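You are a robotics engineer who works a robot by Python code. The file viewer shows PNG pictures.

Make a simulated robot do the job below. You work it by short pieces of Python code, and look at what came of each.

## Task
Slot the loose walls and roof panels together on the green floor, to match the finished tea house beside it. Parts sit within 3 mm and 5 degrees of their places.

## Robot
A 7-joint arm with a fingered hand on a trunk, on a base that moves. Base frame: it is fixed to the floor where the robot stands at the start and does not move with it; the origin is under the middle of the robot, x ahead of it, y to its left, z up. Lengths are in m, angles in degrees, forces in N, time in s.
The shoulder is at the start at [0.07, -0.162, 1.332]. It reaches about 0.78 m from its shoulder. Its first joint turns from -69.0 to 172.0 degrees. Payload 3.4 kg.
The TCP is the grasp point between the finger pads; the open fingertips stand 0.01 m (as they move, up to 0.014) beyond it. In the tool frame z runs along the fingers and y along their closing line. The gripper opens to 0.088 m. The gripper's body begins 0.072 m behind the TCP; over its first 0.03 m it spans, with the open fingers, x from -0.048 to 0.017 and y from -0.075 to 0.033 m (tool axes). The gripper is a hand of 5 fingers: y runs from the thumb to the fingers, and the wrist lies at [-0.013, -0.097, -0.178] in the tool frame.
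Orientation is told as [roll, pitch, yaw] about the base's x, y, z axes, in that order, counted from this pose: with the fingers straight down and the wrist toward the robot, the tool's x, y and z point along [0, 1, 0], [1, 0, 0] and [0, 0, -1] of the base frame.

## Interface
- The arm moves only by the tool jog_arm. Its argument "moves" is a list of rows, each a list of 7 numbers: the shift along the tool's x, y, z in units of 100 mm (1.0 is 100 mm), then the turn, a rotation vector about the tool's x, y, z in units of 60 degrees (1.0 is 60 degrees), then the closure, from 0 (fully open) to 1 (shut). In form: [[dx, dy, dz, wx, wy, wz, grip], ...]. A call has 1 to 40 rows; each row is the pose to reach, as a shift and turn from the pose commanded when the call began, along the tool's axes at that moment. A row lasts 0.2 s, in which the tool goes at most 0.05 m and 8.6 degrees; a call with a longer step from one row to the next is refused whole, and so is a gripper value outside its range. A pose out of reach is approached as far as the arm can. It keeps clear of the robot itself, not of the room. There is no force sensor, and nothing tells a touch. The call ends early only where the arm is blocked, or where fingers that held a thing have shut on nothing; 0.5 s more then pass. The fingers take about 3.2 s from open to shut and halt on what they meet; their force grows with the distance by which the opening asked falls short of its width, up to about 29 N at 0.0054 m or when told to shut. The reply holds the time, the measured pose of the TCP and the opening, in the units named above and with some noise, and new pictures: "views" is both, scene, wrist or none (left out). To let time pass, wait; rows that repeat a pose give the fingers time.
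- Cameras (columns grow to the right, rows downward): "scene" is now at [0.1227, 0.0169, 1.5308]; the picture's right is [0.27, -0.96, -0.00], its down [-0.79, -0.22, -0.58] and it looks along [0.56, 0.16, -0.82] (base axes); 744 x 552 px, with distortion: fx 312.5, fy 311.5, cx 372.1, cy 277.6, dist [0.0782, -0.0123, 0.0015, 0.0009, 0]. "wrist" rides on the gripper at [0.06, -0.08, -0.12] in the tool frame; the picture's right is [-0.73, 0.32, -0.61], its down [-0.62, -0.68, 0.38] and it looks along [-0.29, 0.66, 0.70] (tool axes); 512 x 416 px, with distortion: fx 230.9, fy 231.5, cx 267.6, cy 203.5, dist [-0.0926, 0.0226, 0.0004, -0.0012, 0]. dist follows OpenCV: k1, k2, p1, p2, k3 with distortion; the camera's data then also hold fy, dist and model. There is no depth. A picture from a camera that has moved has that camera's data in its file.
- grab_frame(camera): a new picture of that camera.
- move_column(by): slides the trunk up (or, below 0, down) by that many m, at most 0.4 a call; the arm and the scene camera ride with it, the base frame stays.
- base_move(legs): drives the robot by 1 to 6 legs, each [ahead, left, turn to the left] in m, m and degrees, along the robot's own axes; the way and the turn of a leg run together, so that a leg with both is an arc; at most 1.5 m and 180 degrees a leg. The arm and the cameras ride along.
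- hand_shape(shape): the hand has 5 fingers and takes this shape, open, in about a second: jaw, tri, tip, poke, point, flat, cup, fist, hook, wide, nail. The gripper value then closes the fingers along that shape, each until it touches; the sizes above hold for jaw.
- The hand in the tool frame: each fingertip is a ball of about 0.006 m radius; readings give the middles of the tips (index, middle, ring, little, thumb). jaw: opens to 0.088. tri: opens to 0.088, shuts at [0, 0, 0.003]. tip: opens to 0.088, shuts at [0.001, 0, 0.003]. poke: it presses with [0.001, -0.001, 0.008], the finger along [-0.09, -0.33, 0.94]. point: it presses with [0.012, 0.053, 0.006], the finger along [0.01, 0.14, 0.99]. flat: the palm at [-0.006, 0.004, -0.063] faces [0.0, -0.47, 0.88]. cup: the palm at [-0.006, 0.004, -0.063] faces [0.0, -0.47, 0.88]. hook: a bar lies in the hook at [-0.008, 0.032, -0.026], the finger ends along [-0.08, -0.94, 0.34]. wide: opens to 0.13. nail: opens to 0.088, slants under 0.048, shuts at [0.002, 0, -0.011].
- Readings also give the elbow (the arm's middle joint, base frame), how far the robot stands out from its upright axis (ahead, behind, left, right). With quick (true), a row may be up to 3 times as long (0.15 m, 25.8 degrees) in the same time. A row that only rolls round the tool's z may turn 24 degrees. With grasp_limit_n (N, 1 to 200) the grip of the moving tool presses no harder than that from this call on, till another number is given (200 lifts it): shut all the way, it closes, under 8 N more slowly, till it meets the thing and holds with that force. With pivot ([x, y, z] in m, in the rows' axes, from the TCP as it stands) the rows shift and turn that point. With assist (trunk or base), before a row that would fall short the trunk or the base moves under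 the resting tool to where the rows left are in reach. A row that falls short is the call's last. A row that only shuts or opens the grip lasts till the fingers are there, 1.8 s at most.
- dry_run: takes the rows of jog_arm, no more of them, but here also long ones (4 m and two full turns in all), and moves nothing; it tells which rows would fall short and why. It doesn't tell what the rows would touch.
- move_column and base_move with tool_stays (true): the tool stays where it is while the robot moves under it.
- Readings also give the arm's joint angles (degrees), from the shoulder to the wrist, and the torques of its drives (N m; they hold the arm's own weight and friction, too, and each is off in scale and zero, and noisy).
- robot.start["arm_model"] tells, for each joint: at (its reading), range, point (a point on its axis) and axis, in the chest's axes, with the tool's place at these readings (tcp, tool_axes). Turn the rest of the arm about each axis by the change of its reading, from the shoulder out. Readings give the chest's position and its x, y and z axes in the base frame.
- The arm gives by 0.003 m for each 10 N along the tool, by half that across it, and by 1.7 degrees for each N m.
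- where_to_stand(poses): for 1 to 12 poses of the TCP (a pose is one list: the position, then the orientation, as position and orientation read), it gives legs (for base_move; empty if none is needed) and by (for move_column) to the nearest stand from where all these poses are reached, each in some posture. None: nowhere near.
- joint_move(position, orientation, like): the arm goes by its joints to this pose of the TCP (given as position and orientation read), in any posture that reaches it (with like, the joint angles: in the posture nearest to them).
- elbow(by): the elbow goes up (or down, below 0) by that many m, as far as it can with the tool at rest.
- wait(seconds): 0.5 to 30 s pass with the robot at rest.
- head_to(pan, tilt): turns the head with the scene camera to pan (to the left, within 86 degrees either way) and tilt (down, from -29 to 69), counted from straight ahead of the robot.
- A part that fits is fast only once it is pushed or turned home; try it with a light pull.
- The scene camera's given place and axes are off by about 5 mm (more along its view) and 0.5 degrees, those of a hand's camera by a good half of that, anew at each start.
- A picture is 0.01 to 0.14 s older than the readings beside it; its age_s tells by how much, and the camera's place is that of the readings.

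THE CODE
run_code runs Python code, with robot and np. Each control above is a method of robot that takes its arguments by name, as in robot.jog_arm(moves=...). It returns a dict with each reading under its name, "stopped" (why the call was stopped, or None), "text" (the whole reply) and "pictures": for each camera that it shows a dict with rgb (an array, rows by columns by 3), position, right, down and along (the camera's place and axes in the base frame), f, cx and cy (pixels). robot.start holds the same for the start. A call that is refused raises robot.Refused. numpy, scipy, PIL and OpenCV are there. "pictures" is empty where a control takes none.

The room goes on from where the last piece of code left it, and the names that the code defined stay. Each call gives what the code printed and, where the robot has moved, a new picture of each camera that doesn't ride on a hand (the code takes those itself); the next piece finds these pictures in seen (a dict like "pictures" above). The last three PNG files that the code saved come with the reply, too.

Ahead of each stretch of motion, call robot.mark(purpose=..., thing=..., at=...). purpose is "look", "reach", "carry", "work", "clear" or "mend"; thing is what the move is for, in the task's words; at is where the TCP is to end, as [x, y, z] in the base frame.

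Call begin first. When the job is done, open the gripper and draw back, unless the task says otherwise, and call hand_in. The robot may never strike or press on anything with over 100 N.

Request:
begin()

```text
The code runs in /workdir/runs/start0.
time: 0.0
position: [0.5612, -0.3691, 0.9712]
orientation: [0.0, 0.0, 0.0]
finger_gap: 0.0875
shape: jaw
fingertips: [[0.0055, 0.0494, 0.003], [-0.0087, 0.0503, 0.0023], [-0.0228, 0.0499, -0.0004], [-0.0365, 0.0482, -0.0159], [-0.0003, -0.0507, 0.0009]]
joint angles: [30.6, 48.5, -26.6, 76.1, 48.8, -54.7, 7.6]
joint torques: [9.72, 6.81, 4.55, 1.65, -0.18, 0.58, -0.01]
elbow: [0.1988, -0.3831, 1.1623]
trunk travel left (down, up): [-0.818, 0.122]
robot x, y, heading: [0.0046, 0.0005, 0.0]
stands out: [0.625, 0.261, 0.261, 0.459]
chest position: [0.0011, -0.0025, 1.3321]
chest axes: [[1.0, 0.0, -0.0006], [0.0, 1.0, 0.0022], [0.0006, -0.0022, 1.0]]
head pan, tilt: [15.7, 54.7]
at 0 s; pictures: scene
```

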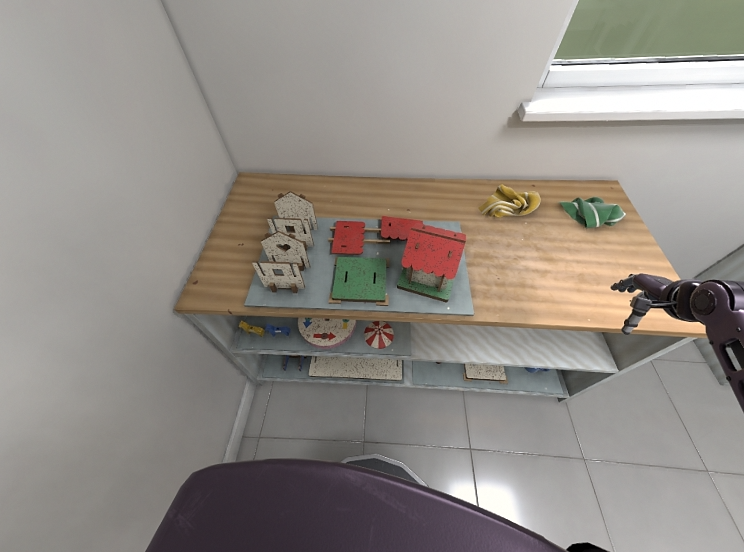

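```python
from PIL import Image
import cv2, json
s=robot.start
print({k:(v if k not in('pictures',) else None) for k,v in s.items()})
p=s['pictures']['scene']
print({k:v for k,v in p.items() if k!='rgb'})
def crop(rgb,box,scale,name):
    im=Image.fromarray(rgb).crop(box); im=im.resize((int(im.width*scale),int(im.height*scale)),Image.LANCZOS); im.save(name)
crop(p['rgb'],(235,175,485,325),5,'c.png')
w=robot.grab_frame(camera='wrist')
print(w['text'])
Image.fromarray(w['pictures']['wrist']['rgb']).save('w.png')
```

```text
{'stopped': None, 'text': 'time: 0.0\nposition: [0.5612, -0.3691, 0.9712]\norientation: [0.0, 0.0, 0.0]\nfinger_gap: 0.0875\nshape: jaw\nfingertips: [[0.0055, 0.0494, 0.003], [-0.0087, 0.0503, 0.0023], [-0.0228, 0.0499, -0.0004], [-0.0365, 0.0482, -0.0159], [-0.0003, -0.0507, 0.0009]]\njoint angles: [30.6, 48.5, -26.6, 76.1, 48.8, -54.7, 7.6]\njoint torques: [9.72, 6.81, 4.55, 1.65, -0.18, 0.58, -0.01]\nelbow: [0.1988, -0.3831, 1.1623]\ntrunk travel left (down, up): [-0.818, 0.122]\nrobot x, y, heading: [0.0046, 0.0005, 0.0]\nstands out: [0.625, 0.261, 0.261, 0.459]\nchest position: [0.0011, -0.0025, 1.3321]\nchest axes: [[1.0, 0.0, -0.0006], [0.0, 1.0, 0.0022], [0.0006, -0.0022, 1.0]]\nhead pan, tilt: [15.7, 54.7]', 'time': 0.0, 'position': [0.5612, -0.3691, 0.9712], 'orientation': [0.0, 0.0, 0.0], 'finger_gap': 0.0875, 'shape': 'jaw', 'fingertips': [[0.0055, 0.0494, 0.003], [-0.0087, 0.0503, 0.0023], [-0.0228, 0.0499, -0.0004], [-0.0365, 0.0482, -0.0159], [-0.0003, -0.0507, 0.0009]], 'joint angles': [30.6, 48.5, -26.6, 76.1, 48.8, -54.7, 7.6], 'joint torques': [9.72, 6.81, 4.55, 1.65, -0.18, 0.58, -0.01], 'elbow': [0.1988, -0.3831, 1.1623], 'trunk travel left (down, up)': [-0.818, 0.122], 'robot x, y, heading': [0.0046, 0.0005, 0.0], 'stands out': [0.625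, 0.261, 0.261, 0.459], 'chest position': [0.0011, -0.0025, 1.3321], 'chest axes': [[1.0, 0.0, -0.0006], [0.0, 1.0, 0.0022], [0.0006, -0.0022, 1.0]], 'head pan, tilt': [15.7, 54.7], 'pictures': None, 'arm_model': {'at': [30.57, 48.46, -26.57, 76.09, 48.84, -54.67, 7.61], 'range': [[-66.0, 170.0], [-23.0, 147.0], [-147.0, 147.0], [2.0, 144.0], [-164.0, 164.0], [-81.0, 81.0], [-172.0, 172.0]], 'point': [[0.0692, -0.0922, 0.0002], [0.0692, -0.1588, 0.0004], [0.1005, -0.2283, -0.0524], [0.2003, -0.3819, -0.1707], [0.2862, -0.3957, -0.1855], [0.4627, -0.3765, -0.1811], [0.4958, -0.3767, -0.225]], 'axis': [[0.0, -1.0, 0.0022], [-0.8607, -0.0011, -0.5092], [0.3377, -0.7497, -0.5692], [0.0441, -0.5914, 0.8052], [0.9938, 0.1081, 0.025], [0.1056, -0.9909, 0.0837], [0.6023, -0.0032, -0.7983]], 'slides': [False, False, False, False, False, False, False], 'tcp': [0.5596, -0.3646, -0.3589], 'tool_axes': [[0.0001, 1.0, -0.004], [1.0, -0.0001, 0.0006], [0.0006, -0.004, -1.0]]}}
{'position': array([0.1227, 0.0169, 1.5308]), 'right': array([ 0.271 , -0.9626, -0.0022]), 'down': array([-0.786 , -0.2199, -0.5779]), 'along': array([ 0.5557,  0.1583, -0.8161]), 'f': 312.5, 'cx': 372.1, 'cy': 277.6, 'fy': 311.5, 'dist': array([ 0.0782, -0.0123,  0.0015,  0.0009,  0.    ]), 'model': 'radial', 'age_s': 0.034}
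taken
at 0 s; pictures: c.png, w.png
```

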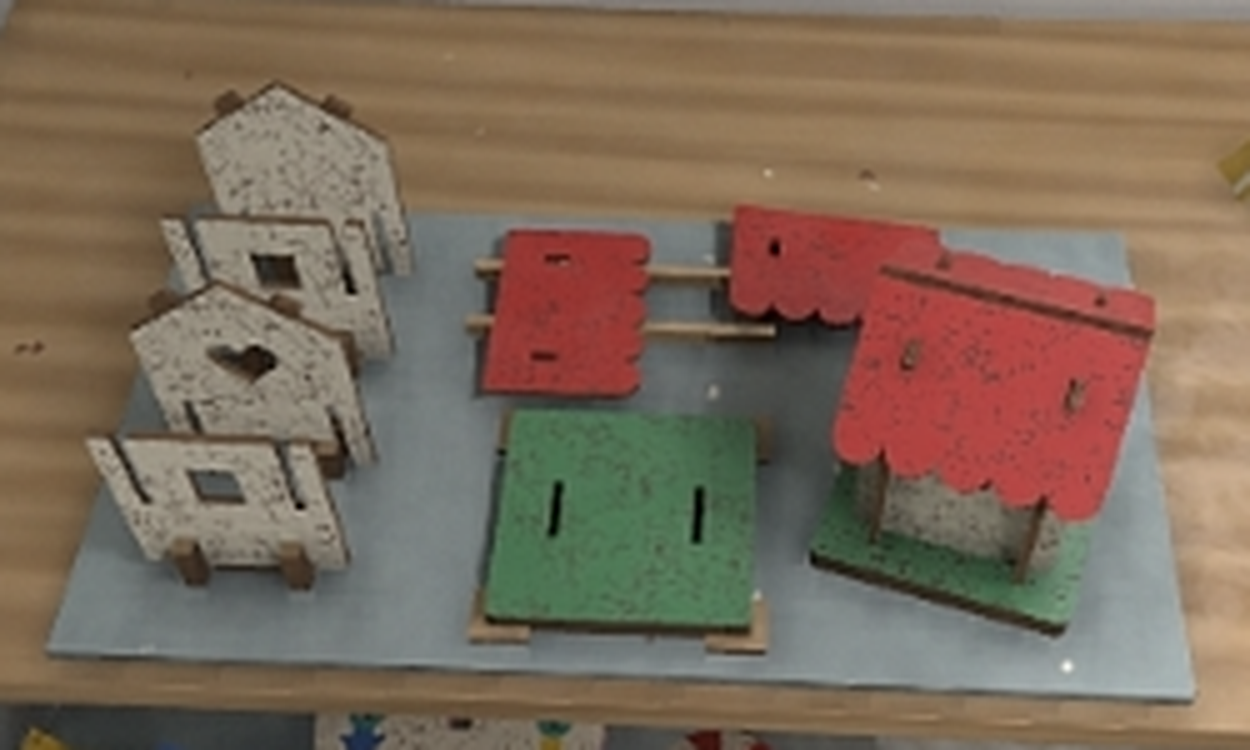

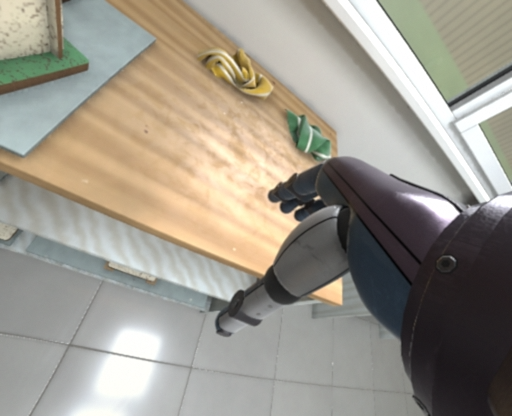

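```python
from scipy.spatial.transform import Rotation as Rot
from scipy.optimize import least_squares
np.set_printoptions(precision=4,suppress=True,linewidth=160)
def Kof(p): return np.array([[p['f'],0,p['cx']],[0,p.get('fy',p['f']),p['cy']],[0,0,1.]])
def Rof(p):
    R=np.array([p['right'],p['down'],p['along']],float).T
    u,_,vt=np.linalg.svd(R); return u@vt
def ray(p,uv):
    n=cv2.undistortPointsIter(np.array(uv,float).reshape(-1,1,2),Kof(p),np.array(p['dist'],float),None,None,(3,50,1e-9)).reshape(-1,2)
    d=np.c_[n,np.ones(len(n))]@Rof(p).T
    d/=np.linalg.norm(d,axis=1)[:,None]
    return d if np.ndim(uv)>1 else d[0]
def proj(p,X):
    X=np.array(X,float); Xc=(X.reshape(-1,3)-p['position'])@Rof(p)
    uv,_=cv2.projectPoints(Xc,np.zeros(3),np.zeros(3),Kof(p),np.array(p['dist'],float))
    uv=uv.reshape(-1,2); return uv if X.ndim>1 else uv[0]
def onz(p,uv,z):
    d=ray(p,uv); o=np.array(p['position'])
    return o+d*((z-o[2])/d[...,2])[...,None]
def tri(obs):
    A=np.zeros((3,3));b=np.zeros(3)
    for p,uv in obs:
        d=ray(p,uv);M=np.eye(3)-np.outer(d,d);A+=M;b+=M@p['position']
    X=np.linalg.solve(A,b)
    return X,[np.round(proj(p,X)-uv,1) for p,uv in obs]
def avg(cam,n=8):
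    ps=[robot.grab_frame(camera=cam)['pictures'][cam] for i in range(n)]
    q=dict(ps[-1]); q['rgb']=np.clip(np.mean([x['rgb'].astype(float) for x in ps],0)+.5,0,255).astype(np.uint8)
    for k in('position','right','down','along'): q[k]=np.mean([x[k] for x in ps],0)
    return q
S0=avg('scene');W0=avg('wrist')
print({k:v for k,v in W0.items() if k!='rgb'})
print(tri([(S0,(235+1194/5-.5,175+697/5-.5)),(W0,(23,154))]))
print(tri([(S0,(235+1124/5-.5,175+233/5-.5)),(W0,(155,39))]))
print(tri([(S0,(235+1066/5-.5,175+622/5-.5)),(W0,(88,63))]))
print(tri([(S0,(617,180)),(W0,(337,132))]))
crop(S0['rgb'],(235,175,485,325),5,'c.png')
crop(W0['rgb'],(0,0,200,170),5,'w.png')
```

```text
{'position': array([ 0.4806, -0.3093,  1.0914]), 'right': array([ 0.324 , -0.7256,  0.6071]), 'down': array([-0.6808, -0.6244, -0.383 ]), 'along': array([ 0.6569, -0.2892, -0.6963]), 'f': 230.9, 'cx': 267.6, 'cy': 203.5, 'fy': 231.5, 'dist': array([-0.0926,  0.0226,  0.0004, -0.0012,  0.    ]), 'model': 'radial', 'age_s': 0.039}
(array([ 0.5942, -0.1356,  0.7686]), [array([0.2, 1.6]), array([ 1.6, -3.4])])
(array([ 0.9432, -0.0548,  0.7661]), [array([-0.8,  1.5]), array([ 2.2, -1.5])])
(array([ 0.6918, -0.0752,  0.7688]), [array([  7.7, -16.7]), array([-34.1,  20.9])])
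(array([ 1.3263, -0.5837,  0.7515]), [array([ 0.1, -0. ]), array([-0.1, -0. ])])
at 0 s; pictures: c.png, w.png
```

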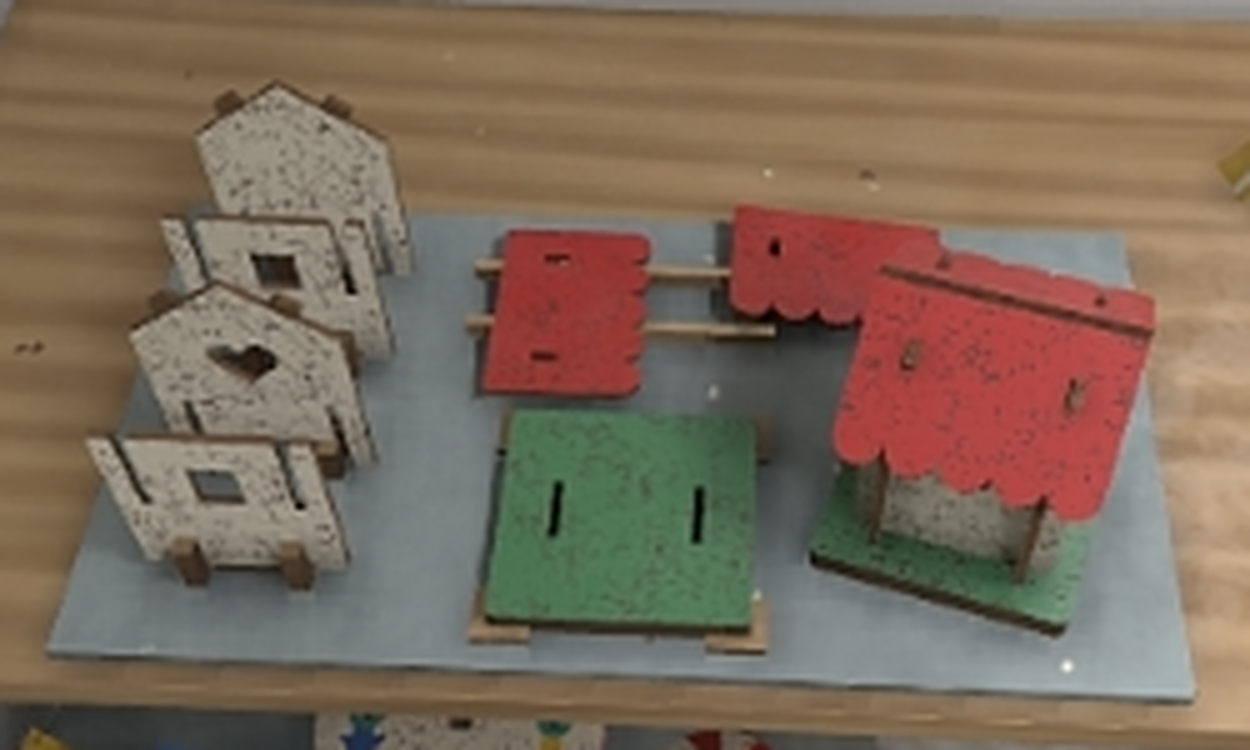

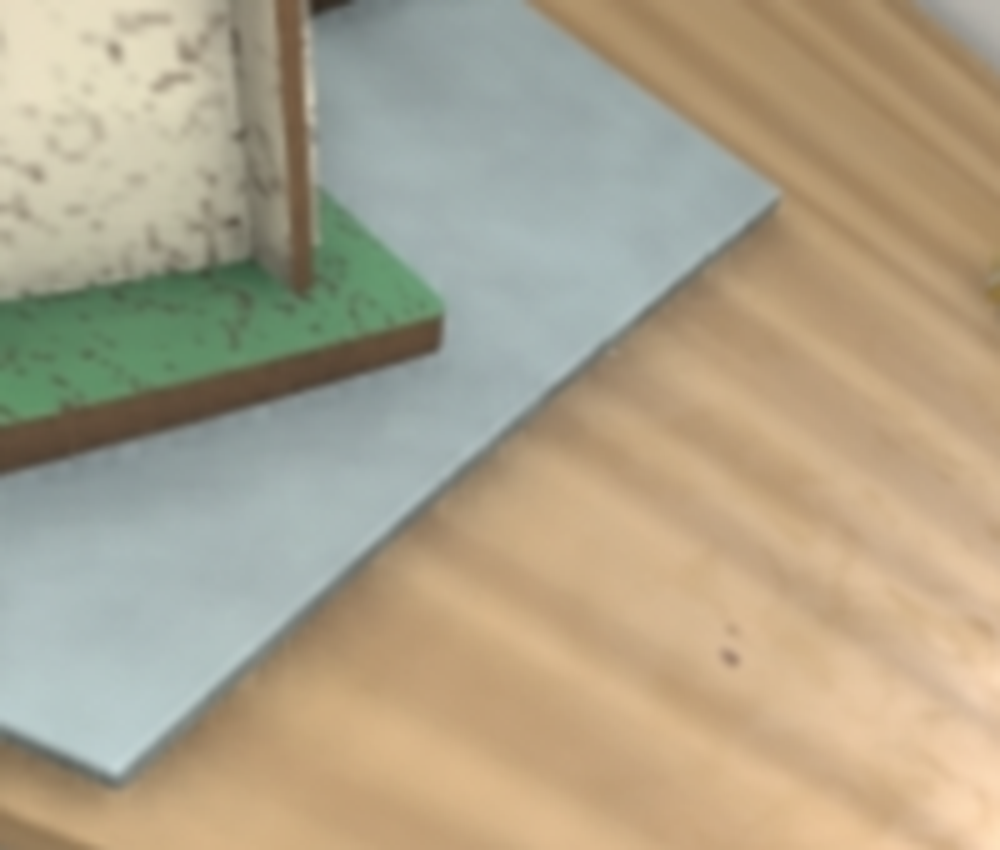

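```python
def c2p(x,y,box=(235,175),s=5): return (box[0]+x/s-.5,box[1]+y/s-.5)
for n,xy,z in [('mat FL',(48,655),.765),('mat FR',(1194,697),.765),('mat BR',(1124,233),.765),('floor FL',(485,616),.778),('floor FR',(752,626),.778),('floor BR',(756,418),.778),('floor BL',(513,409),.778),
 ('slotL f',(553,537),.778),('slotL b',(559,481),.778),('slotR f',(698,543),.778),('slotR b',(700,487),.778),
 ('model FL',(810,550),.778),('model FR',(1066,622),.778),('w1 bl',(146,562),.778),('w1 br',(345,567),.778),('g1 br',(375,462),.77),('w2 br',(390,360),.778),('g2 br',(410,275),.77),
 ('r1',(483,390),.785),('r1',(508,230),.785),('r1',(648,235),.785),('r1',(638,395),.785),('r2',(735,206),.785),('r2',(938,228),.785),('r2',(730,310),.785)]:
    print(n,onz(S0,c2p(*xy),z))
for n,uv,z in [('tab FL',(174,309),.76),('tab BL',(239,173),.76),('tab BR',(617,180),.76),('tab F',(600,328),.76),('wallfloor',(232,460),0),('wallfloor',(256,385),0),('shelf foot',(567,398),0)]:
    print(n,onz(S0,uv,z))
def top(p,x0,x1,y0,y1,z,res=0.001):
    xs=np.arange(x1,x0,-res);ys=np.arange(y1,y0,-res)
    X,Y=np.meshgrid(xs,ys,indexing='ij')
    uv=proj(p,np.c_[X.ravel(),Y.ravel(),np.full(X.size,z)]).astype(np.float32).reshape(*X.shape,2)
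    return cv2.remap(p['rgb'],uv[...,0],uv[...,1],cv2.INTER_CUBIC)
Image.fromarray(top(S0,0.3,1.2,-0.3,0.8,0.765)).save('t.png')
```

```text
mat FL [0.4558 0.4841 0.765 ]
mat FR [ 0.6012 -0.1353  0.765 ]
mat BR [ 0.9524 -0.0566  0.765 ]
floor FL [0.5374 0.2543 0.778 ]
floor FR [0.5716 0.1077 0.778 ]
floor BR [0.7179 0.1426 0.778 ]
floor BL [0.6842 0.2894 0.778 ]
slotL f [0.5992 0.2347 0.778 ]
slotL b [0.639  0.2443 0.778 ]
slotR f [0.6179 0.152  0.778 ]
slotR b [0.6574 0.1617 0.778 ]
model FL [0.6307 0.088  0.778 ]
model FR [ 0.6219 -0.0606  0.778 ]
w1 bl [0.5201 0.4537 0.778 ]
w1 br [0.5472 0.3431 0.778 ]
g1 br [0.628  0.3593 0.77  ]
w2 br [0.7011 0.3776 0.778 ]
g2 br [0.7808 0.3968 0.77  ]
r1 [0.6884 0.3098 0.785 ]
r1 [0.8245 0.3415 0.785 ]
r1 [0.8454 0.2499 0.785 ]
r1 [0.7104 0.2162 0.785 ]
r2 [0.8877 0.2009 0.785 ]
r2 [0.9034 0.0646 0.785 ]
r2 [0.7945 0.1796 0.785 ]
tab FL [0.3987 0.6636 0.76  ]
tab BL [0.9886 0.7983 0.76  ]
tab BR [ 1.3129 -0.5768  0.76  ]
tab F [ 0.6529 -0.4513  0.76  ]
wallfloor [0.1165 0.6217 0.    ]
wallfloor [0.4123 0.676  0.    ]
shelf foot [ 0.755  -0.7265  0.    ]
at 0 s; pictures: t.png
```

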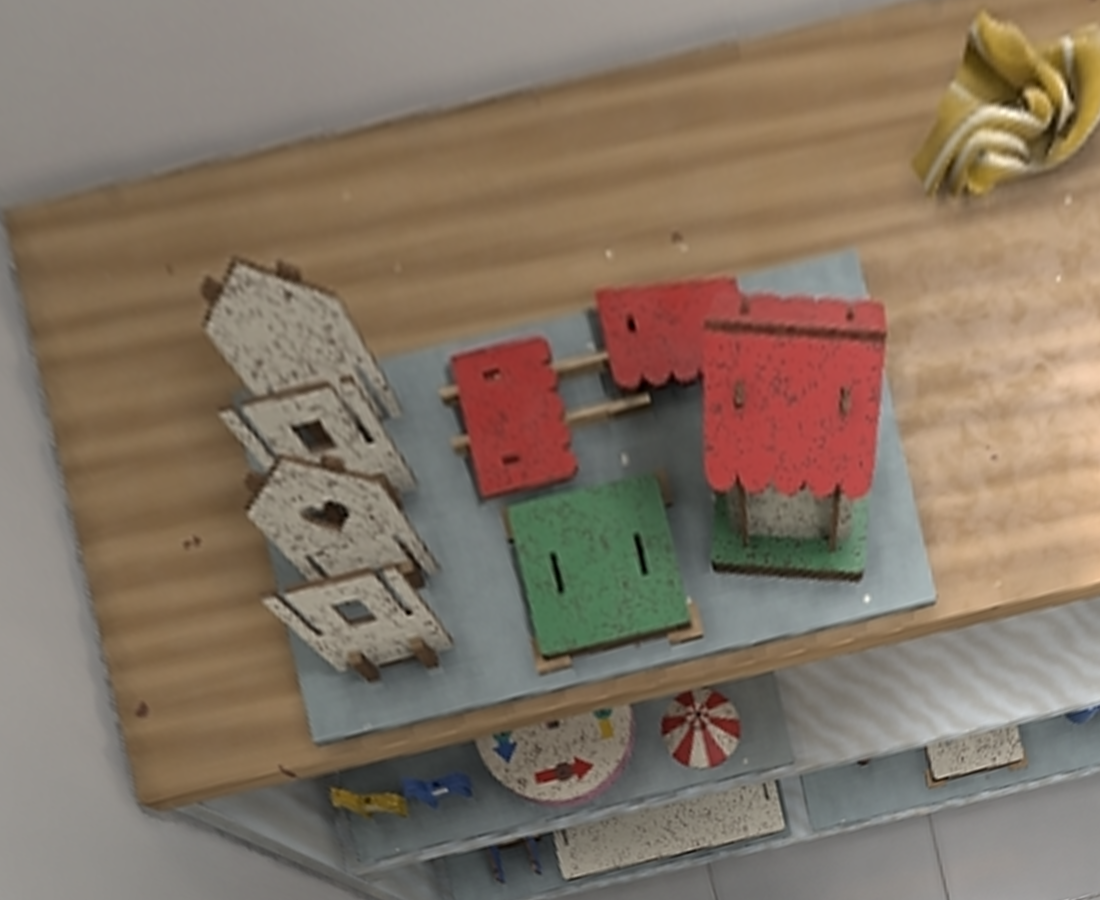

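```python
th=np.radians(13.2); O=np.array([0.628,0.1985,0.765]); RT=Rot.from_euler('z',th).as_matrix()
def T2B(x): return O+np.array(x,float)@RT.T
def B2T(x): return (np.array(x,float)-O)@RT
def onplane(p,uv,P,n):
    d=ray(p,uv);o=np.array(p['position']);return o+d*(((np.array(P)-o)@n)/(d@n))[...,None]
U=RT[:,0];V=RT[:,1];Z=np.array([0,0,1.])
for nm,u,pts in [('w1',-0.046,[(86,439),(309,444),(146,562),(345,567),(150,503),(301,509),(188,469),(244,503)]),('g1',0.034,[(212,286),(131,331),(337,336),(375,462),(160,298),(285,303),(187,401),(333,405)]),('w2',0.114,[(161,220),(363,226),(390,360)]),('g2',0.194,[(276,85),(195,135),(387,143),(410,275)])]:
    print(nm);print(np.array([B2T(onplane(S0,c2p(*q),T2B([u,0,0]),U)) for q in pts]))
a=onz(S0,c2p(810,550),.778);b=onz(S0,c2p(1066,622),.778);e=(a-b)/np.linalg.norm(a-b);n=np.cross(e,Z);c=(a+b)/2+n*.075
print('model',B2T(c),np.degrees(np.arctan2(n[1],n[0])))
r0=onplane(S0,c2p(880,270),c,n);r1=onplane(S0,c2p(1155,331),c,n);print(B2T(r0),B2T(r1),np.linalg.norm(r0-r1))
print(B2T(onplane(S0,c2p(830,458),r0,e)),B2T(onplane(S0,c2p(1100,525),r1,e)))
AM=robot.start['arm_model']
q0=np.array(AM['at']);QR=np.array(AM['range']);PT=np.array(AM['point']);AX=np.array(AM['axis']);AX/=np.linalg.norm(AX,axis=1)[:,None]
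def fk(q):
    R=np.eye(3);t=np.zeros(3);pts=[]
    for i in range(7):
        pts.append(R@PT[i]+t)
        Ri=cv2.Rodrigues(AX[i]*np.radians(q[i]-q0[i]))[0]
        t=R@(PT[i]-Ri@PT[i])+t;R=R@Ri
    return R@np.array(AM['tcp'])+t,R@np.array(AM['tool_axes']).T,np.array(pts)
p_,R_,pts=fk(q0);print((pts-p_)@R_, AX[6]@R_, np.linalg.norm(pts[3]-pts[1]),np.linalg.norm(pts[5]-pts[3]))
```

```text
w1
[[-0.046   0.2715  0.1267]
 [-0.046   0.1567  0.1289]
 [-0.046   0.2737  0.0118]
 [-0.046   0.1591  0.0135]
 [-0.046   0.2546  0.0711]
 [-0.046   0.1728  0.0703]
 [-0.046   0.2254  0.1036]
 [-0.046   0.2029  0.0741]]
g1
[[0.034  0.2163 0.1589]
 [0.034  0.2701 0.1208]
 [0.034  0.1573 0.1226]
 [0.034  0.1555 0.0086]
 [0.034  0.2466 0.1481]
 [0.034  0.1803 0.1477]
 [0.034  0.2555 0.0614]
 [0.034  0.1709 0.0624]]
w2
[[0.114  0.2709 0.1266]
 [0.114  0.1551 0.1276]
 [0.114  0.1584 0.0107]]
g2
[[0.194  0.2131 0.1599]
 [0.194  0.271  0.1198]
 [0.194  0.1549 0.1189]
 [0.194  0.1581 0.0051]]
model [ 0.028 -0.201  0.013] -3.400511965719068
[ 0.0477 -0.1348  0.1726] [ 0.0074 -0.2701  0.1757] 0.1412904158411764
[-0.0246 -0.1132  0.1041] [-0.077  -0.245   0.1247]
[[ 0.2709 -0.4902 -0.3605]
 [ 0.2043 -0.4902 -0.3604]
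 [ 0.135  -0.4589 -0.3073]
 [-0.0181 -0.3592 -0.1883]
 [-0.0318 -0.2733 -0.1734]
 [-0.0126 -0.0968 -0.1778]
 [-0.0126 -0.0637 -0.1339]] [0.0001 0.6018 0.7987] 0.3102193256391355 0.26266153125267505
at 0 s; pictures: none, as the robot has not moved
```

```python
R0=np.array([[0,1,0],[1,0,0],[0,0,-1.]]).T
def ori2R(o): return Rot.from_euler('xyz',o,degrees=True).as_matrix()@R0
def R2ori(R): return Rot.from_matrix(R@R0.T).as_euler('xyz',degrees=True)
def Rz(a): return Rot.from_euler('z',a,degrees=True).as_matrix()
def Rx(a): return Rot.from_euler('x',a,degrees=True).as_matrix()
def Ry(a): return Rot.from_euler('y',a,degrees=True).as_matrix()
def fkJ(q):
    R=np.eye(3);t=np.zeros(3);pts=[];ax=[]
    for i in range(7):
        pts.append(R@PT[i]+t);ax.append(R@AX[i])
        Ri=cv2.Rodrigues(AX[i]*np.radians(q[i]-q0[i]))[0]
        t=R@(PT[i]-Ri@PT[i])+t;R=R@Ri
    p=R@np.array(AM['tcp'])+t;pts=np.array(pts);ax=np.array(ax)
    return p,R@np.array(AM['tool_axes']).T,np.r_[np.cross(ax,p-pts).T,ax.T],pts
QM=QR.mean(1);QH=(QR[:,1]-QR[:,0])/2
def ik(p,R,q=None,it=60):
    q=(q0 if q is None else np.array(q,float)).copy()
    for k in range(it):
        pp,RR,J,pts=fkJ(q)
        e=np.r_[p-pp,0.3*cv2.Rodrigues(R@RR.T)[0].ravel()];J=J*np.r_[1,1,1,.3,.3,.3][:,None]
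        Ji=J.T@np.linalg.inv(J@J.T+1e-4*np.eye(6))
        g=-((q-QM)/QH)**5*0.4
        dq=Ji@e+((np.eye(7)-Ji@J)@g if k<it-8 else 0)
        dq*=min(1,0.3/(np.abs(dq).max()+1e-9))
        q=np.clip(q+np.degrees(dq),QR[:,0],QR[:,1])
    return q,np.linalg.norm(e),np.min(np.minimum(q-QR[:,0],QR[:,1]-q))
poses={'w1':([-.046,.214,.11],R0),'w1up':([-.046,.214,.2],R0),'g2':([.194,.214,.135],R0),'sL':([0,.0425,.11],Rz(90)@R0),'sR':([0,-.0425,.11],Rz(90)@R0),'gF':([-.041,0,.145],R0),'gFup':([-.041,0,.28],R0),'gB':([.041,0,.145],R0),
 'r1-90':([.154,.047,.012],Rz(-90)@R0),'r1+90':([.154,.047,.012],Rz(90)@R0),'r2_0':([.2,-.125,.012],R0),'r2_180':([.2,-.125,.012],Rz(180)@R0),
 'RR+90':([0,-.04,.15],Rx(35)@Rz(90)@R0),'RL+90':([0,.04,.15],Rx(-35)@Rz(90)@R0),'RR-90':([0,-.04,.15],Rx(35)@Rz(-90)@R0)}
def evalstand(u,v,h,zc,keys=poses):
    out={}
    for k in keys:
        p,R=poses[k];Rc=Rz(h);pc=Rc.T@(np.array(p)-[u,v,zc-.765]);best=None
        for seed in [q0,[40,80,-60,50,120,-60,100],[40,60,-30,50,-60,50,-100]]:
            q,e,m=ik(pc,Rc.T@R,seed)
            sc=m if e<1e-3 else -e*1000
            if best is None or sc>best[0]: best=(sc,q)
            if sc>15:break
        out[k]=best
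    return out
print(list(poses))
for u,v,h in [(-.42,.15,0),(-.42,.2,0),(-.42,.1,20),(-.42,.2,20),(-.42,.1,40),(-.42,.2,40)]:
  for zc in (1.05,1.15,1.25):
    o=evalstand(u,v,h,zc);print(u,v,h,zc,[int(o[k][0]) for k in o])
```

```text
['w1', 'w1up', 'g2', 'sL', 'sR', 'gF', 'gFup', 'gB', 'r1-90', 'r1+90', 'r2_0', 'r2_180', 'RR+90', 'RL+90', 'RR-90']
-0.42 0.15 0 1.05 [13, 14, 15, 18, 15, -32, 1, 10, -11, 17, 27, -205, 5, 14, 1]
-0.42 0.15 0 1.15 [9, 13, 16, 24, 19, -23, -16, 11, -12, 18, 32, -165, 6, 12, 6]
-0.42 0.15 0 1.25 [4, 8, 18, 28, 23, 3, -36, 12, -20, -23, 36, -135, 4, 14, 11]
-0.42 0.2 0 1.05 [6, 9, 15, 15, 10, -20, -13, 10, -5, 13, 29, -218, -6, 10, -10]
-0.42 0.2 0 1.15 [7, 6, 17, 21, 15, -11, -5, 14, -1, 13, 34, -161, 0, 12, 3]
-0.42 0.2 0 1.25 [2, 6, 19, 25, 20, 8, -24, 17, -11, -28, 19, -141, -11, 14, 11]
-0.42 0.1 20 1.05 [9, 10, 13, 18, 23, -111, 0, -22, -5, 18, 26, -214, 7, 3, -124]
-0.42 0.1 20 1.15 [7, 9, 16, 22, 26, -77, -107, 1, -1, 21, 33, -143, 10, 8, -29]
-0.42 0.1 20 1.25 [3, 7, 22, 32, 34, -23, -95, 6, 6, 20, 42, -102, 10, 12, 8]
-0.42 0.2 20 1.05 [-59, -21, 12, 22, 26, -79, 4, 6, -4, 17, 34, -212, -36, -35, 19]
-0.42 0.2 20 1.15 [-13, -59, 16, 27, 27, -72, -68, 7, 0, 15, 41, -153, -14, 1, 20]
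-0.42 0.2 20 1.25 [-4, -8, 15, 34, 21, 2, -79, 16, 9, 18, 46, -116, -13, 11, 20]
-0.42 0.1 40 1.05 [-33, 0, 5, 12, 20, -193, -30, -37, 3, 22, 39, -228, -7, 12, 8]
-0.42 0.1 40 1.15 [0, -32, 9, 15, 23, -133, -155, -17, 6, 24, 26, -142, 0, -11, 7]
-0.42 0.1 40 1.25 [-4, -3, 16, 27, 19, -47, -151, 7, 13, 23, 47, -98, 2, 12, 14]
-0.42 0.2 40 1.05 [-142, -101, 0, 19, 10, -63, 0, 3, -110, 7, 15, -225, -54, 12, 5]
-0.42 0.2 40 1.15 [-92, -138, 10, 25, 19, -68, -50, 4, -13, 16, 26, -141, -67, 11, 15]
-0.42 0.2 40 1.25 [-8, -92, 15, 16, 12, 2, -80, 14, 20, 14, 44, -113, -49, 18, 24]
at 0 s; pictures: none, as the robot has not moved
```

```python
def ik(p,R,q=None,it=70):
    q=(q0 if q is None else np.array(q,float)).copy()
    for k in range(it):
        pp,RR,J,pts=fkJ(q)
        e=np.r_[p-pp,0.3*cv2.Rodrigues(R@RR.T)[0].ravel()];J=J*np.r_[1,1,1,.3,.3,.3][:,None]
        Ji=J.T@np.linalg.inv(J@J.T+1e-4*np.eye(6))
        g=np.exp(-np.clip((q-QR[:,0])/12,-3,50))-np.exp(-np.clip((QR[:,1]-q)/12,-3,50))
        nv=np.linalg.svd(J)[2][-1]
        s=np.clip(0.6*(nv@g)/(np.abs(g).max()+.05),-1,1)*0.15*(1-k/it)
        dq=Ji@e+(nv*s if k<it-5 else 0)
        dq*=min(1,0.4/(np.abs(dq).max()+1e-9))
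        q=q+np.degrees(dq)
    return q,np.linalg.norm(e),np.min(np.minimum(q-QR[:,0],QR[:,1]-q))
import time;t=time.time()
keys=[k for k in poses if k!='r2_180']
print(keys)
for u,v,h in [(-.47,.12,0),(-.47,.2,0),(-.52,.12,0),(-.52,.2,0),(-.56,.18,0),(-.52,.12,15),(-.57,.12,15)]:
  for zc in (1.05,1.15,1.25):
    o=evalstand(u,v,h,zc,keys);print(u,v,h,zc,[int(o[k][0]) for k in o])
print(time.time()-t)
pl=[list(T2B(poses[k][0]))+list(R2ori(RT@poses[k][1])) for k in ['w1','w1up','g2','sL','sR','gF','gFup','gB','r1-90','r2_0','RR+90','RL+90']]
print(robot.where_to_stand(poses=[[float(x) for x in p] for p in pl])['text'])
print(robot.where_to_stand(poses=[[float(x) for x in p] for p in pl[:8]])['text'])
```

```text
['w1', 'w1up', 'g2', 'sL', 'sR', 'gF', 'gFup', 'gB', 'r1-90', 'r1+90', 'r2_0', 'RR+90', 'RL+90', 'RR-90']
-0.47 0.12 0 1.05 [3, 9, 15, 17, 8, -5, -6, 6, -7, -2, 24, 7, -2, -10]
-0.47 0.12 0 1.15 [-8, 2, 14, 24, 17, -4, -5, 9, -36, -27, 35, 8, 6, 0]
-0.47 0.12 0 1.25 [-5, -8, -7, 30, 24, 3, -5, 15, -73, -74, -34, 5, 13, 10]
-0.47 0.2 0 1.05 [-1, 5, 17, 9, 0, -2, -12, 7, -15, -10, 27, -6, -6, -16]
-0.47 0.2 0 1.15 [-10, -3, 23, 18, 10, 6, -5, 14, -13, -39, 22, -5, 3, -3]
-0.47 0.2 0 1.25 [-4, -11, 24, 24, 16, 16, 2, 15, -47, -77, -58, -10, 11, 9]
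-0.52 0.12 0 1.05 [8, 11, -28, 13, 5, 2, -1, 13, -55, -53, 19, 1, -4, -8]
-0.52 0.12 0 1.15 [2, 8, -32, 20, 13, 4, 1, 16, -76, -81, -38, 1, 4, 2]
-0.52 0.12 0 1.25 [7, 2, -52, 25, 18, 10, 3, 22, -97, -109, -83, -4, 11, 12]
-0.52 0.2 0 1.05 [5, 8, 15, 6, -3, 3, -5, 14, -31, -59, -26, -13, -7, -12]
-0.52 0.2 0 1.15 [0, 4, -2, 14, 5, 11, 0, 20, -56, -83, -68, -14, 2, 0]
-0.52 0.2 0 1.25 [6, 0, -35, 18, 10, 20, 8, 19, -88, -114, -147, -15, 11, 11]
-0.56 0.18 0 1.05 [11, 12, -45, 3, -5, 8, 0, 16, -75, -95, -70, -19, -8, -9]
-0.56 0.18 0 1.15 [9, 11, -56, 10, 1, 14, 6, 23, -89, -113, -115, -4, 1, 1]
-0.56 0.18 0 1.25 [15, 9, -78, 13, 3, 22, 12, 20, -130, -143, -126, -36, 8, 11]
-0.52 0.12 15 1.05 [-2, 0, 15, 11, 4, -9, -20, 1, -10, -15, 26, 3, -10, -20]
-0.52 0.12 15 1.15 [-6, -3, 23, 20, 16, 0, -12, 10, -36, -42, 29, 4, 0, -6]
-0.52 0.12 15 1.25 [0, -6, -8, 28, 22, 10, -3, 20, -68, -87, -44, 0, 9, 8]
-0.57 0.12 15 1.05 [3, 3, -27, 7, 0, -3, -13, 8, -57, -61, -17, -4, -11, -16]
-0.57 0.12 15 1.15 [3, 3, -39, 16, 11, 6, -6, 16, -75, -93, -59, -4, 0, -3]
-0.57 0.12 15 1.25 [10, 4, -60, 21, 17, 16, 2, 16, -102, -113, -97, -16, 8, 10]
15.450869798660278
legs: [[0.15, 0.225, 0.0], [0.0, 0.0, 30.0]]
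by: -0.4
legs: [[0.15, 0.3, 0.0], [0.0, 0.0, 15.0]]
by: -0.2
at 0 s; pictures: scene
```

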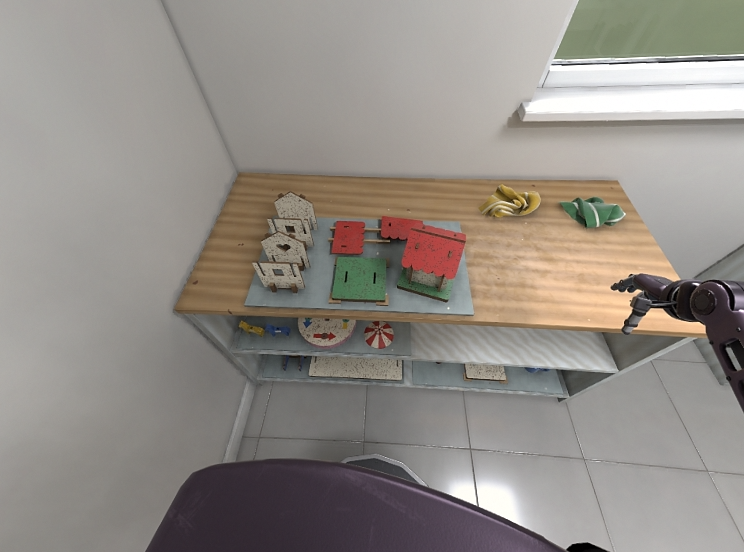

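```python
WJ=np.r_[1,1,1,.3,.3,.3]
def ik0(p,R,q,it=30):
    q=np.array(q,float)
    for k in range(it):
        pp,RR,J,pts=fkJ(q)
        e=np.r_[p-pp,0.3*cv2.Rodrigues(R@RR.T)[0].ravel()];J=J*WJ[:,None]
        if np.linalg.norm(e)<2e-4:break
        dq=J.T@np.linalg.solve(J@J.T+1e-5*np.eye(6),e);dq*=min(1,0.5/(np.abs(dq).max()+1e-9));q=q+np.degrees(dq)
    q=(q-QM+180)%360-180+QM
    return q,np.linalg.norm(e),J,pts
def marg(q): return np.min(np.minimum(q-QR[:,0],QR[:,1]-q))
def sweep(p,R):
    out=[]
    for seed in [q0,[40,60,-30,50,-60,50,-100],[40,80,-60,50,120,-60,100]]:
        q,e,J,pts=ik0(p,R,seed)
        if e>1e-3: continue
        if any(np.abs(q-o[1]).max()<12 for o in out): continue
        for sg in (1,-1):
            qq=q.copy();JJ=J;pv=None
            for k in range(25):
                nv=np.linalg.svd(JJ)[2][-1]
                nv=nv*sg if pv is None else nv*np.sign(nv@pv);pv=nv
                qq,e,JJ,pts=ik0(p,R,qq+nv*10,5)
                if e>1e-3:break
                out.append((marg(qq),qq,pts))
    return sorted(out,key=lambda o:-o[0])
def evalstand(u,v,h,zc,keys):
    out={}
    for k in keys:
        p,R=poses[k];Rc=Rz(h);o=sweep(Rc.T@(np.array(p)-[u,v,zc-.765]),Rc.T@R)
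        out[k]=o[0] if o else (-99,None,None)
    return out
t=time.time();print(keys)
for u,v,h in [(-.42,.12,0),(-.42,.2,0),(-.46,.12,0),(-.46,.2,0),(-.5,.18,0),(-.46,.13,15),(-.5,.13,15)]:
  for zc in (0.97,1.07,1.17):
    o=evalstand(u,v,h,zc,keys);print(u,v,h,zc,[int(o[k][0]) for k in o])
print(time.time()-t)
```

```text
['w1', 'w1up', 'g2', 'sL', 'sR', 'gF', 'gFup', 'gB', 'r1-90', 'r1+90', 'r2_0', 'RR+90', 'RL+90', 'RR-90']
-0.42 0.12 0 0.97 [21, 15, 19, 27, 20, 2, 8, 19, -3, 21, 33, 19, 13, 5]
-0.42 0.12 0 1.07 [15, 21, 21, 30, 27, -4, 6, 14, 0, 26, 38, 23, 17, 11]
-0.42 0.12 0 1.17 [9, 15, 21, 35, 35, -1, -3, 16, 0, 25, 46, 25, 21, 14]
-0.42 0.2 0 0.97 [9, 16, 23, 20, 9, 3, 13, 16, 0, 15, 34, 3, 9, 0]
-0.42 0.2 0 1.07 [6, 8, 26, 27, 19, -3, 7, 15, 2, 20, 42, 8, 15, 5]
-0.42 0.2 0 1.17 [8, 6, 28, 35, 28, 0, -1, 17, 5, 17, 52, 9, 20, 13]
-0.46 0.12 0 0.97 [21, 19, 14, 25, 18, 10, 9, 19, -4, 11, 33, 15, 11, 4]
-0.46 0.12 0 1.07 [18, 21, 18, 31, 25, 4, 14, 19, -99, 12, 41, 19, 17, 11]
-0.46 0.12 0 1.17 [13, 17, 16, 38, 33, 7, 5, 22, -99, -99, 43, 20, 20, 16]
-0.46 0.2 0 0.97 [16, 19, 23, 19, 9, 11, 10, 19, -2, 3, 35, 0, 8, 0]
-0.46 0.2 0 1.07 [14, 15, 27, 26, 18, 5, 13, 21, 0, -99, 44, 4, 14, 7]
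-0.46 0.2 0 1.17 [12, 14, 30, 33, 26, 8, 6, 25, -99, -99, 24, 4, 18, 14]
-0.5 0.18 0 0.97 [21, 20, 15, 18, 9, 17, 10, 21, -99, -99, 35, 0, 6, 1]
-0.5 0.18 0 1.07 [19, 21, 21, 25, 18, 13, 15, 24, -99, -99, 22, 2, 15, 8]
-0.5 0.18 0 1.17 [14, 19, 18, 32, 24, 16, 14, 28, -99, -99, -99, 1, 18, 16]
-0.46 0.13 15 0.97 [16, 15, 20, 20, 9, 2, 11, 8, 1, 18, 31, 10, 5, -5]
-0.46 0.13 15 1.07 [13, 15, 23, 29, 20, -4, 6, 12, 3, 24, 41, 16, 13, -1]
-0.46 0.13 15 1.17 [7, 13, 26, 36, 33, -1, -3, 16, 8, 22, 51, 18, 16, 10]
-0.5 0.13 15 0.97 [17, 17, 19, 19, 9, 5, 12, 12, 5, 8, 34, 8, 5, -4]
-0.5 0.13 15 1.07 [14, 17, 24, 28, 19, 4, 5, 16, 6, 6, 42, 13, 11, 2]
-0.5 0.13 15 1.17 [11, 14, 30, 36, 30, 7, 5, 21, -99, -99, 37, 13, 18, 12]
13.401804208755493
at 0 s; pictures: none, as the robot has not moved
```

```python
from scipy.spatial.transform import Slerp
LAST={'r':robot.start}
def keep(r):
    LAST['r']=r
    if r.get('stopped'): print('STOPPED:',r['stopped'])
    return r
def cur():
    r=LAST['r'];return np.array(r['position']),ori2R(r['orientation'])
def show(r=None):
    r=r or LAST['r'];p=np.array(r['position']);R=ori2R(r['orientation'])
    print('t',r['time'],'T',B2T(p),'ori',R2ori(RT.T@R).round(2),'gap',r['finger_gap'],'q',r['joint angles'],'tau',r['joint torques'],'chest',r['chest position'])
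def mark(purpose,thing,atT): robot.mark(purpose=purpose,thing=thing,at=[float(x) for x in T2B(atT)])
dest=T2B([-.48,.15,0]);print(dest)
mark('reach','first side wall',[0.06,-0.15,0.27])
rows=[[0.7*s,-0.2*s,-0.64*s,0,0,0,0] for s in (.25,.65,1)]
keep(robot.jog_arm(moves=rows));show()
# an arc: chord turned back by half of the turn
a=th/2;d=Rz(-np.degrees(a))@dest*(a/np.sin(a))
r=keep(robot.base_move(legs=[[float(d[0]),float(d[1]),13.2]]));print(r['text'])
S1=avg('scene');W1=avg('wrist')
Image.fromarray(W1['rgb']).resize((1024,832),Image.LANCZOS).save('w.png')
```

```text
[0.1264 0.2349 0.765 ]
t 1.9 T [-0.1995 -0.463   0.2706] ori [  0.1   0.1 -13.2] gap 0.0875 q [30.5, 49.9, -26.3, 98.4, 42.2, -70.2, 24.7] tau [9.15, 5.81, 4.6, 1.87, -0.36, 0.49, -0.01] chest [0.0011, -0.0023, 1.3321]
time: 4.2
position: [0.7204, 0.0651, 1.0349]
orientation: [0.0, 0.2, 13.0]
finger_gap: 0.0875
shape: jaw
fingertips: [[0.0055, 0.0494, 0.003], [-0.0087, 0.0503, 0.0023], [-0.0228, 0.0499, -0.0004], [-0.0365, 0.0482, -0.0159], [-0.0003, -0.0507, 0.0009]]
joint angles: [30.5, 49.9, -26.3, 98.4, 42.2, -70.2, 24.7]
joint torques: [8.79, 7.01, 5.03, 1.18, -0.21, 0.59, -0.07]
elbow: [0.4117, -0.1035, 1.1644]
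trunk travel left (down, up): [-0.818, 0.122]
robot x, y, heading: [0.1276, 0.235, 12.9]
stands out: [0.605, 0.261, 0.261, 0.467]
chest position: [0.1289, 0.2299, 1.3329]
chest axes: [[0.9746, 0.2239, -0.0011], [-0.2239, 0.9746, 0.0013], [0.0013, -0.001, 1.0]]
head pan, tilt: [15.7, 54.7]
at 4 s; pictures: scene, w.png
```

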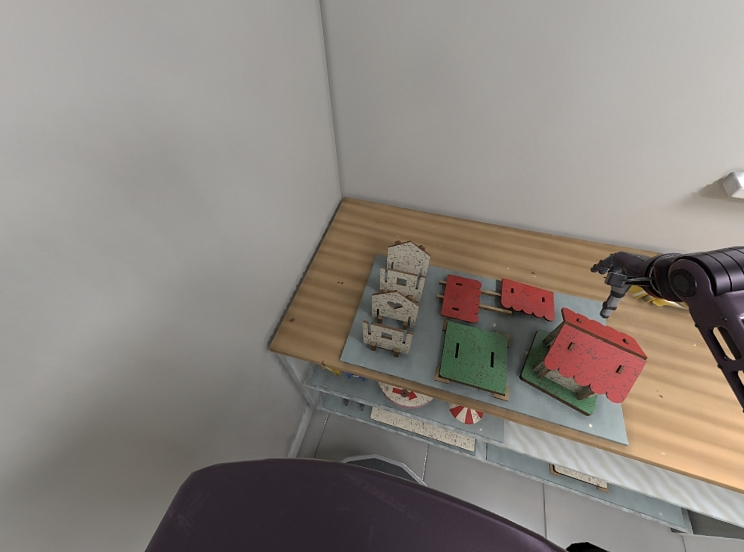

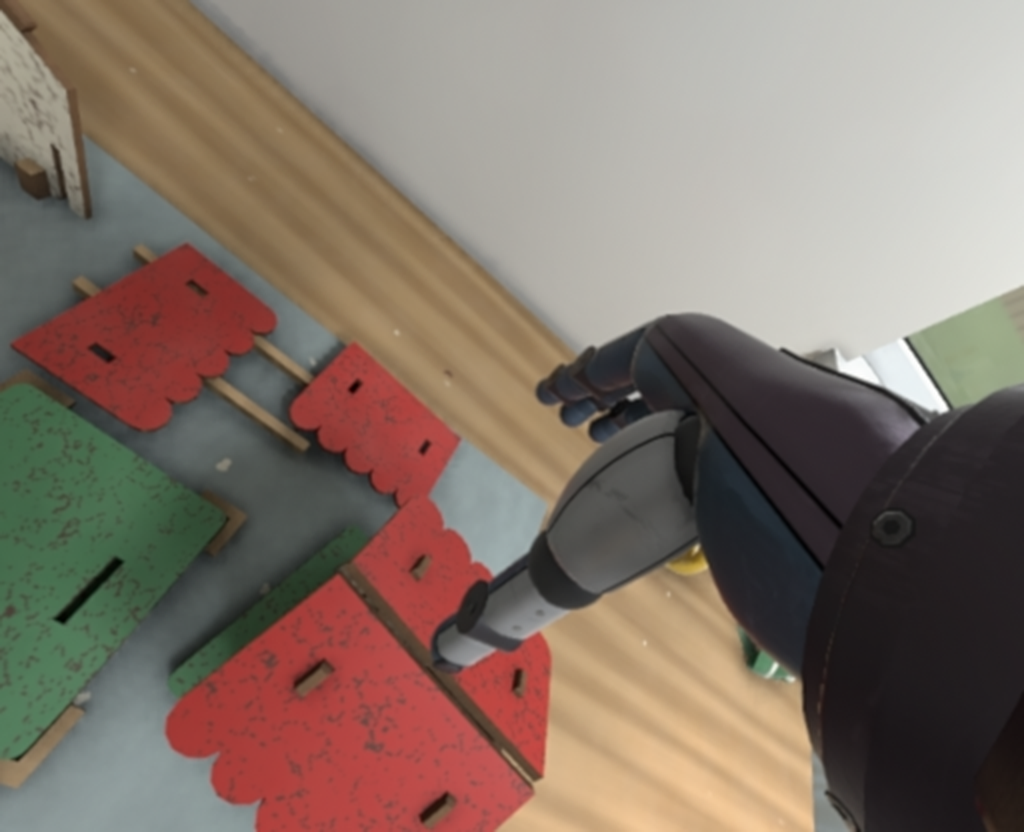

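```python
def plan(wps,grip,vmax=0.035,wmax=7.5,start=None,g0=None,blend=True):
    """wps: list of (posT,R_T) ; smooth rows through them"""
    p0,Rc=start or cur()
    P=[p0]+[T2B(w[0]) for w in wps];Rs=[Rc]+[RT@w[1] for w in wps]
    vm=[w[2] if len(w)>2 else vmax for w in wps]
    dur=[max(np.linalg.norm(P[i+1]-P[i])/vm[i],np.degrees(Rot.from_matrix(Rs[i].T@Rs[i+1]).magnitude())/wmax,1e-3) for i in range(len(wps))]
    ts=np.r_[0,np.cumsum(dur)];Tt=ts[-1]
    if Tt<=1: s=np.array([Tt])
    else:
        n=int(np.ceil(Tt+1));w=np.ones(n);w[0]=w[-1]=.5;s=np.cumsum(w)/w.sum()*Tt
    sl=Slerp(ts,Rot.from_matrix(Rs));P=np.array(P);rows=[]
    f=lambda x:np.array([np.interp(x,ts,P[:,k]) for k in range(3)])
    for i,x in enumerate(s):
        x=min(x,Tt);b=min(.6,x,Tt-x) if blend else 0
        p=(f(x-b)+f(x)+f(x+b))/3;R=sl(x).as_matrix()
        g=grip if g0 is None else g0+(grip-g0)*min(1,(i+1)/len(s)*1.3)
        rows.append([float(v) for v in np.r_[Rc.T@(p-p0)*10,Rot.from_matrix(Rc.T@R).as_rotvec(degrees=True)/60,g]])
    return rows
def go(wps,grip,dry=False,jk={},**k):
    rows=plan(wps,grip,**k)
    if dry: print(len(rows),robot.dry_run(moves=rows)['text']);return
    r=keep(robot.jog_arm(moves=rows,**jk));show();return r
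VW={'W0':W0,'W1':W1};VS={'S0':S0,'S1':S1}
def snap(name,scene=True,n=8):
    w=avg('wrist',n);w['rd']=dict((k,v) for k,v in LAST['r'].items() if k!='pictures');VW['W'+name]=w
    Image.fromarray(w['rgb']).resize((1024,832),Image.LANCZOS).save('w%s.png'%name)
    if scene: VS['S'+name]=avg('scene',n)
    return w
mark('reach','first side wall',[-.02,.06,.2])
wp=[([.02,-.04,.255],R0),([-.02,.06,.2],R0)]
go(wp,0,dry=True)
go(wp,0)
snap('2')
r=keep(robot.move_column(by=-0.22,tool_stays=True));show()
r=keep(robot.head_to(pan=-12,tilt=52));print(r['text'])
snap('3')
```

```text
8 every row is in reach
fingertips at the last pose, as now bent (base frame): [[0.641, 0.267, 0.963], [0.646, 0.253, 0.962], [0.649, 0.24, 0.965], [0.65, 0.226, 0.981], [0.546, 0.239, 0.964]]
t 6.2 T [-0.0207  0.0579  0.1995] ori [ 0.1  0.1 -0.3] gap 0.0875 q [38.7, 37.9, -66.5, 115.7, 15.9, -81.2, 68.4] tau [9.29, 2.21, 4.34, 1.74, -0.47, 0.38, -0.06] chest [0.1285, 0.2294, 1.3325]
t 10.1 T [-0.0194  0.0583  0.1994] ori [ 0.1 -0.1  0.2] gap 0.0875 q [104.8, 43.5, -100.4, 128.8, 60.8, -80.7, 88.9] tau [10.95, -1.69, 5.18, -2.04, -0.54, 0.07, -0.06] chest [0.129, 0.2306, 1.1131]
time: 11.4
position: [0.5957, 0.2508, 0.964]
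orientation: [0.1, -0.1, 13.5]
finger_gap: 0.0875
shape: jaw
fingertips: [[0.0055, 0.0494, 0.003], [-0.0087, 0.0503, 0.0023], [-0.0228, 0.0499, -0.0004], [-0.0365, 0.0482, -0.0159], [-0.0003, -0.0507, 0.0009]]
joint angles: [104.6, 43.5, -100.4, 128.8, 60.7, -80.7, 88.9]
joint torques: [10.67, -1.37, 4.94, -1.7, -0.61, 0.11, -0.02]
elbow: [0.5074, -0.0429, 1.1671]
trunk travel left (down, up): [-0.598, 0.342]
robot x, y, heading: [0.1276, 0.2351, 12.9]
stands out: [0.524, 0.261, 0.261, 0.421]
chest position: [0.129, 0.2306, 1.1134]
chest axes: [[0.9746, 0.2238, -0.0007], [-0.2238, 0.9746, 0.0015], [0.0011, -0.0013, 1.0]]
head pan, tilt: [-12.0, 52.0]
at 11 s; pictures: scene, w2.png, w3.png
```

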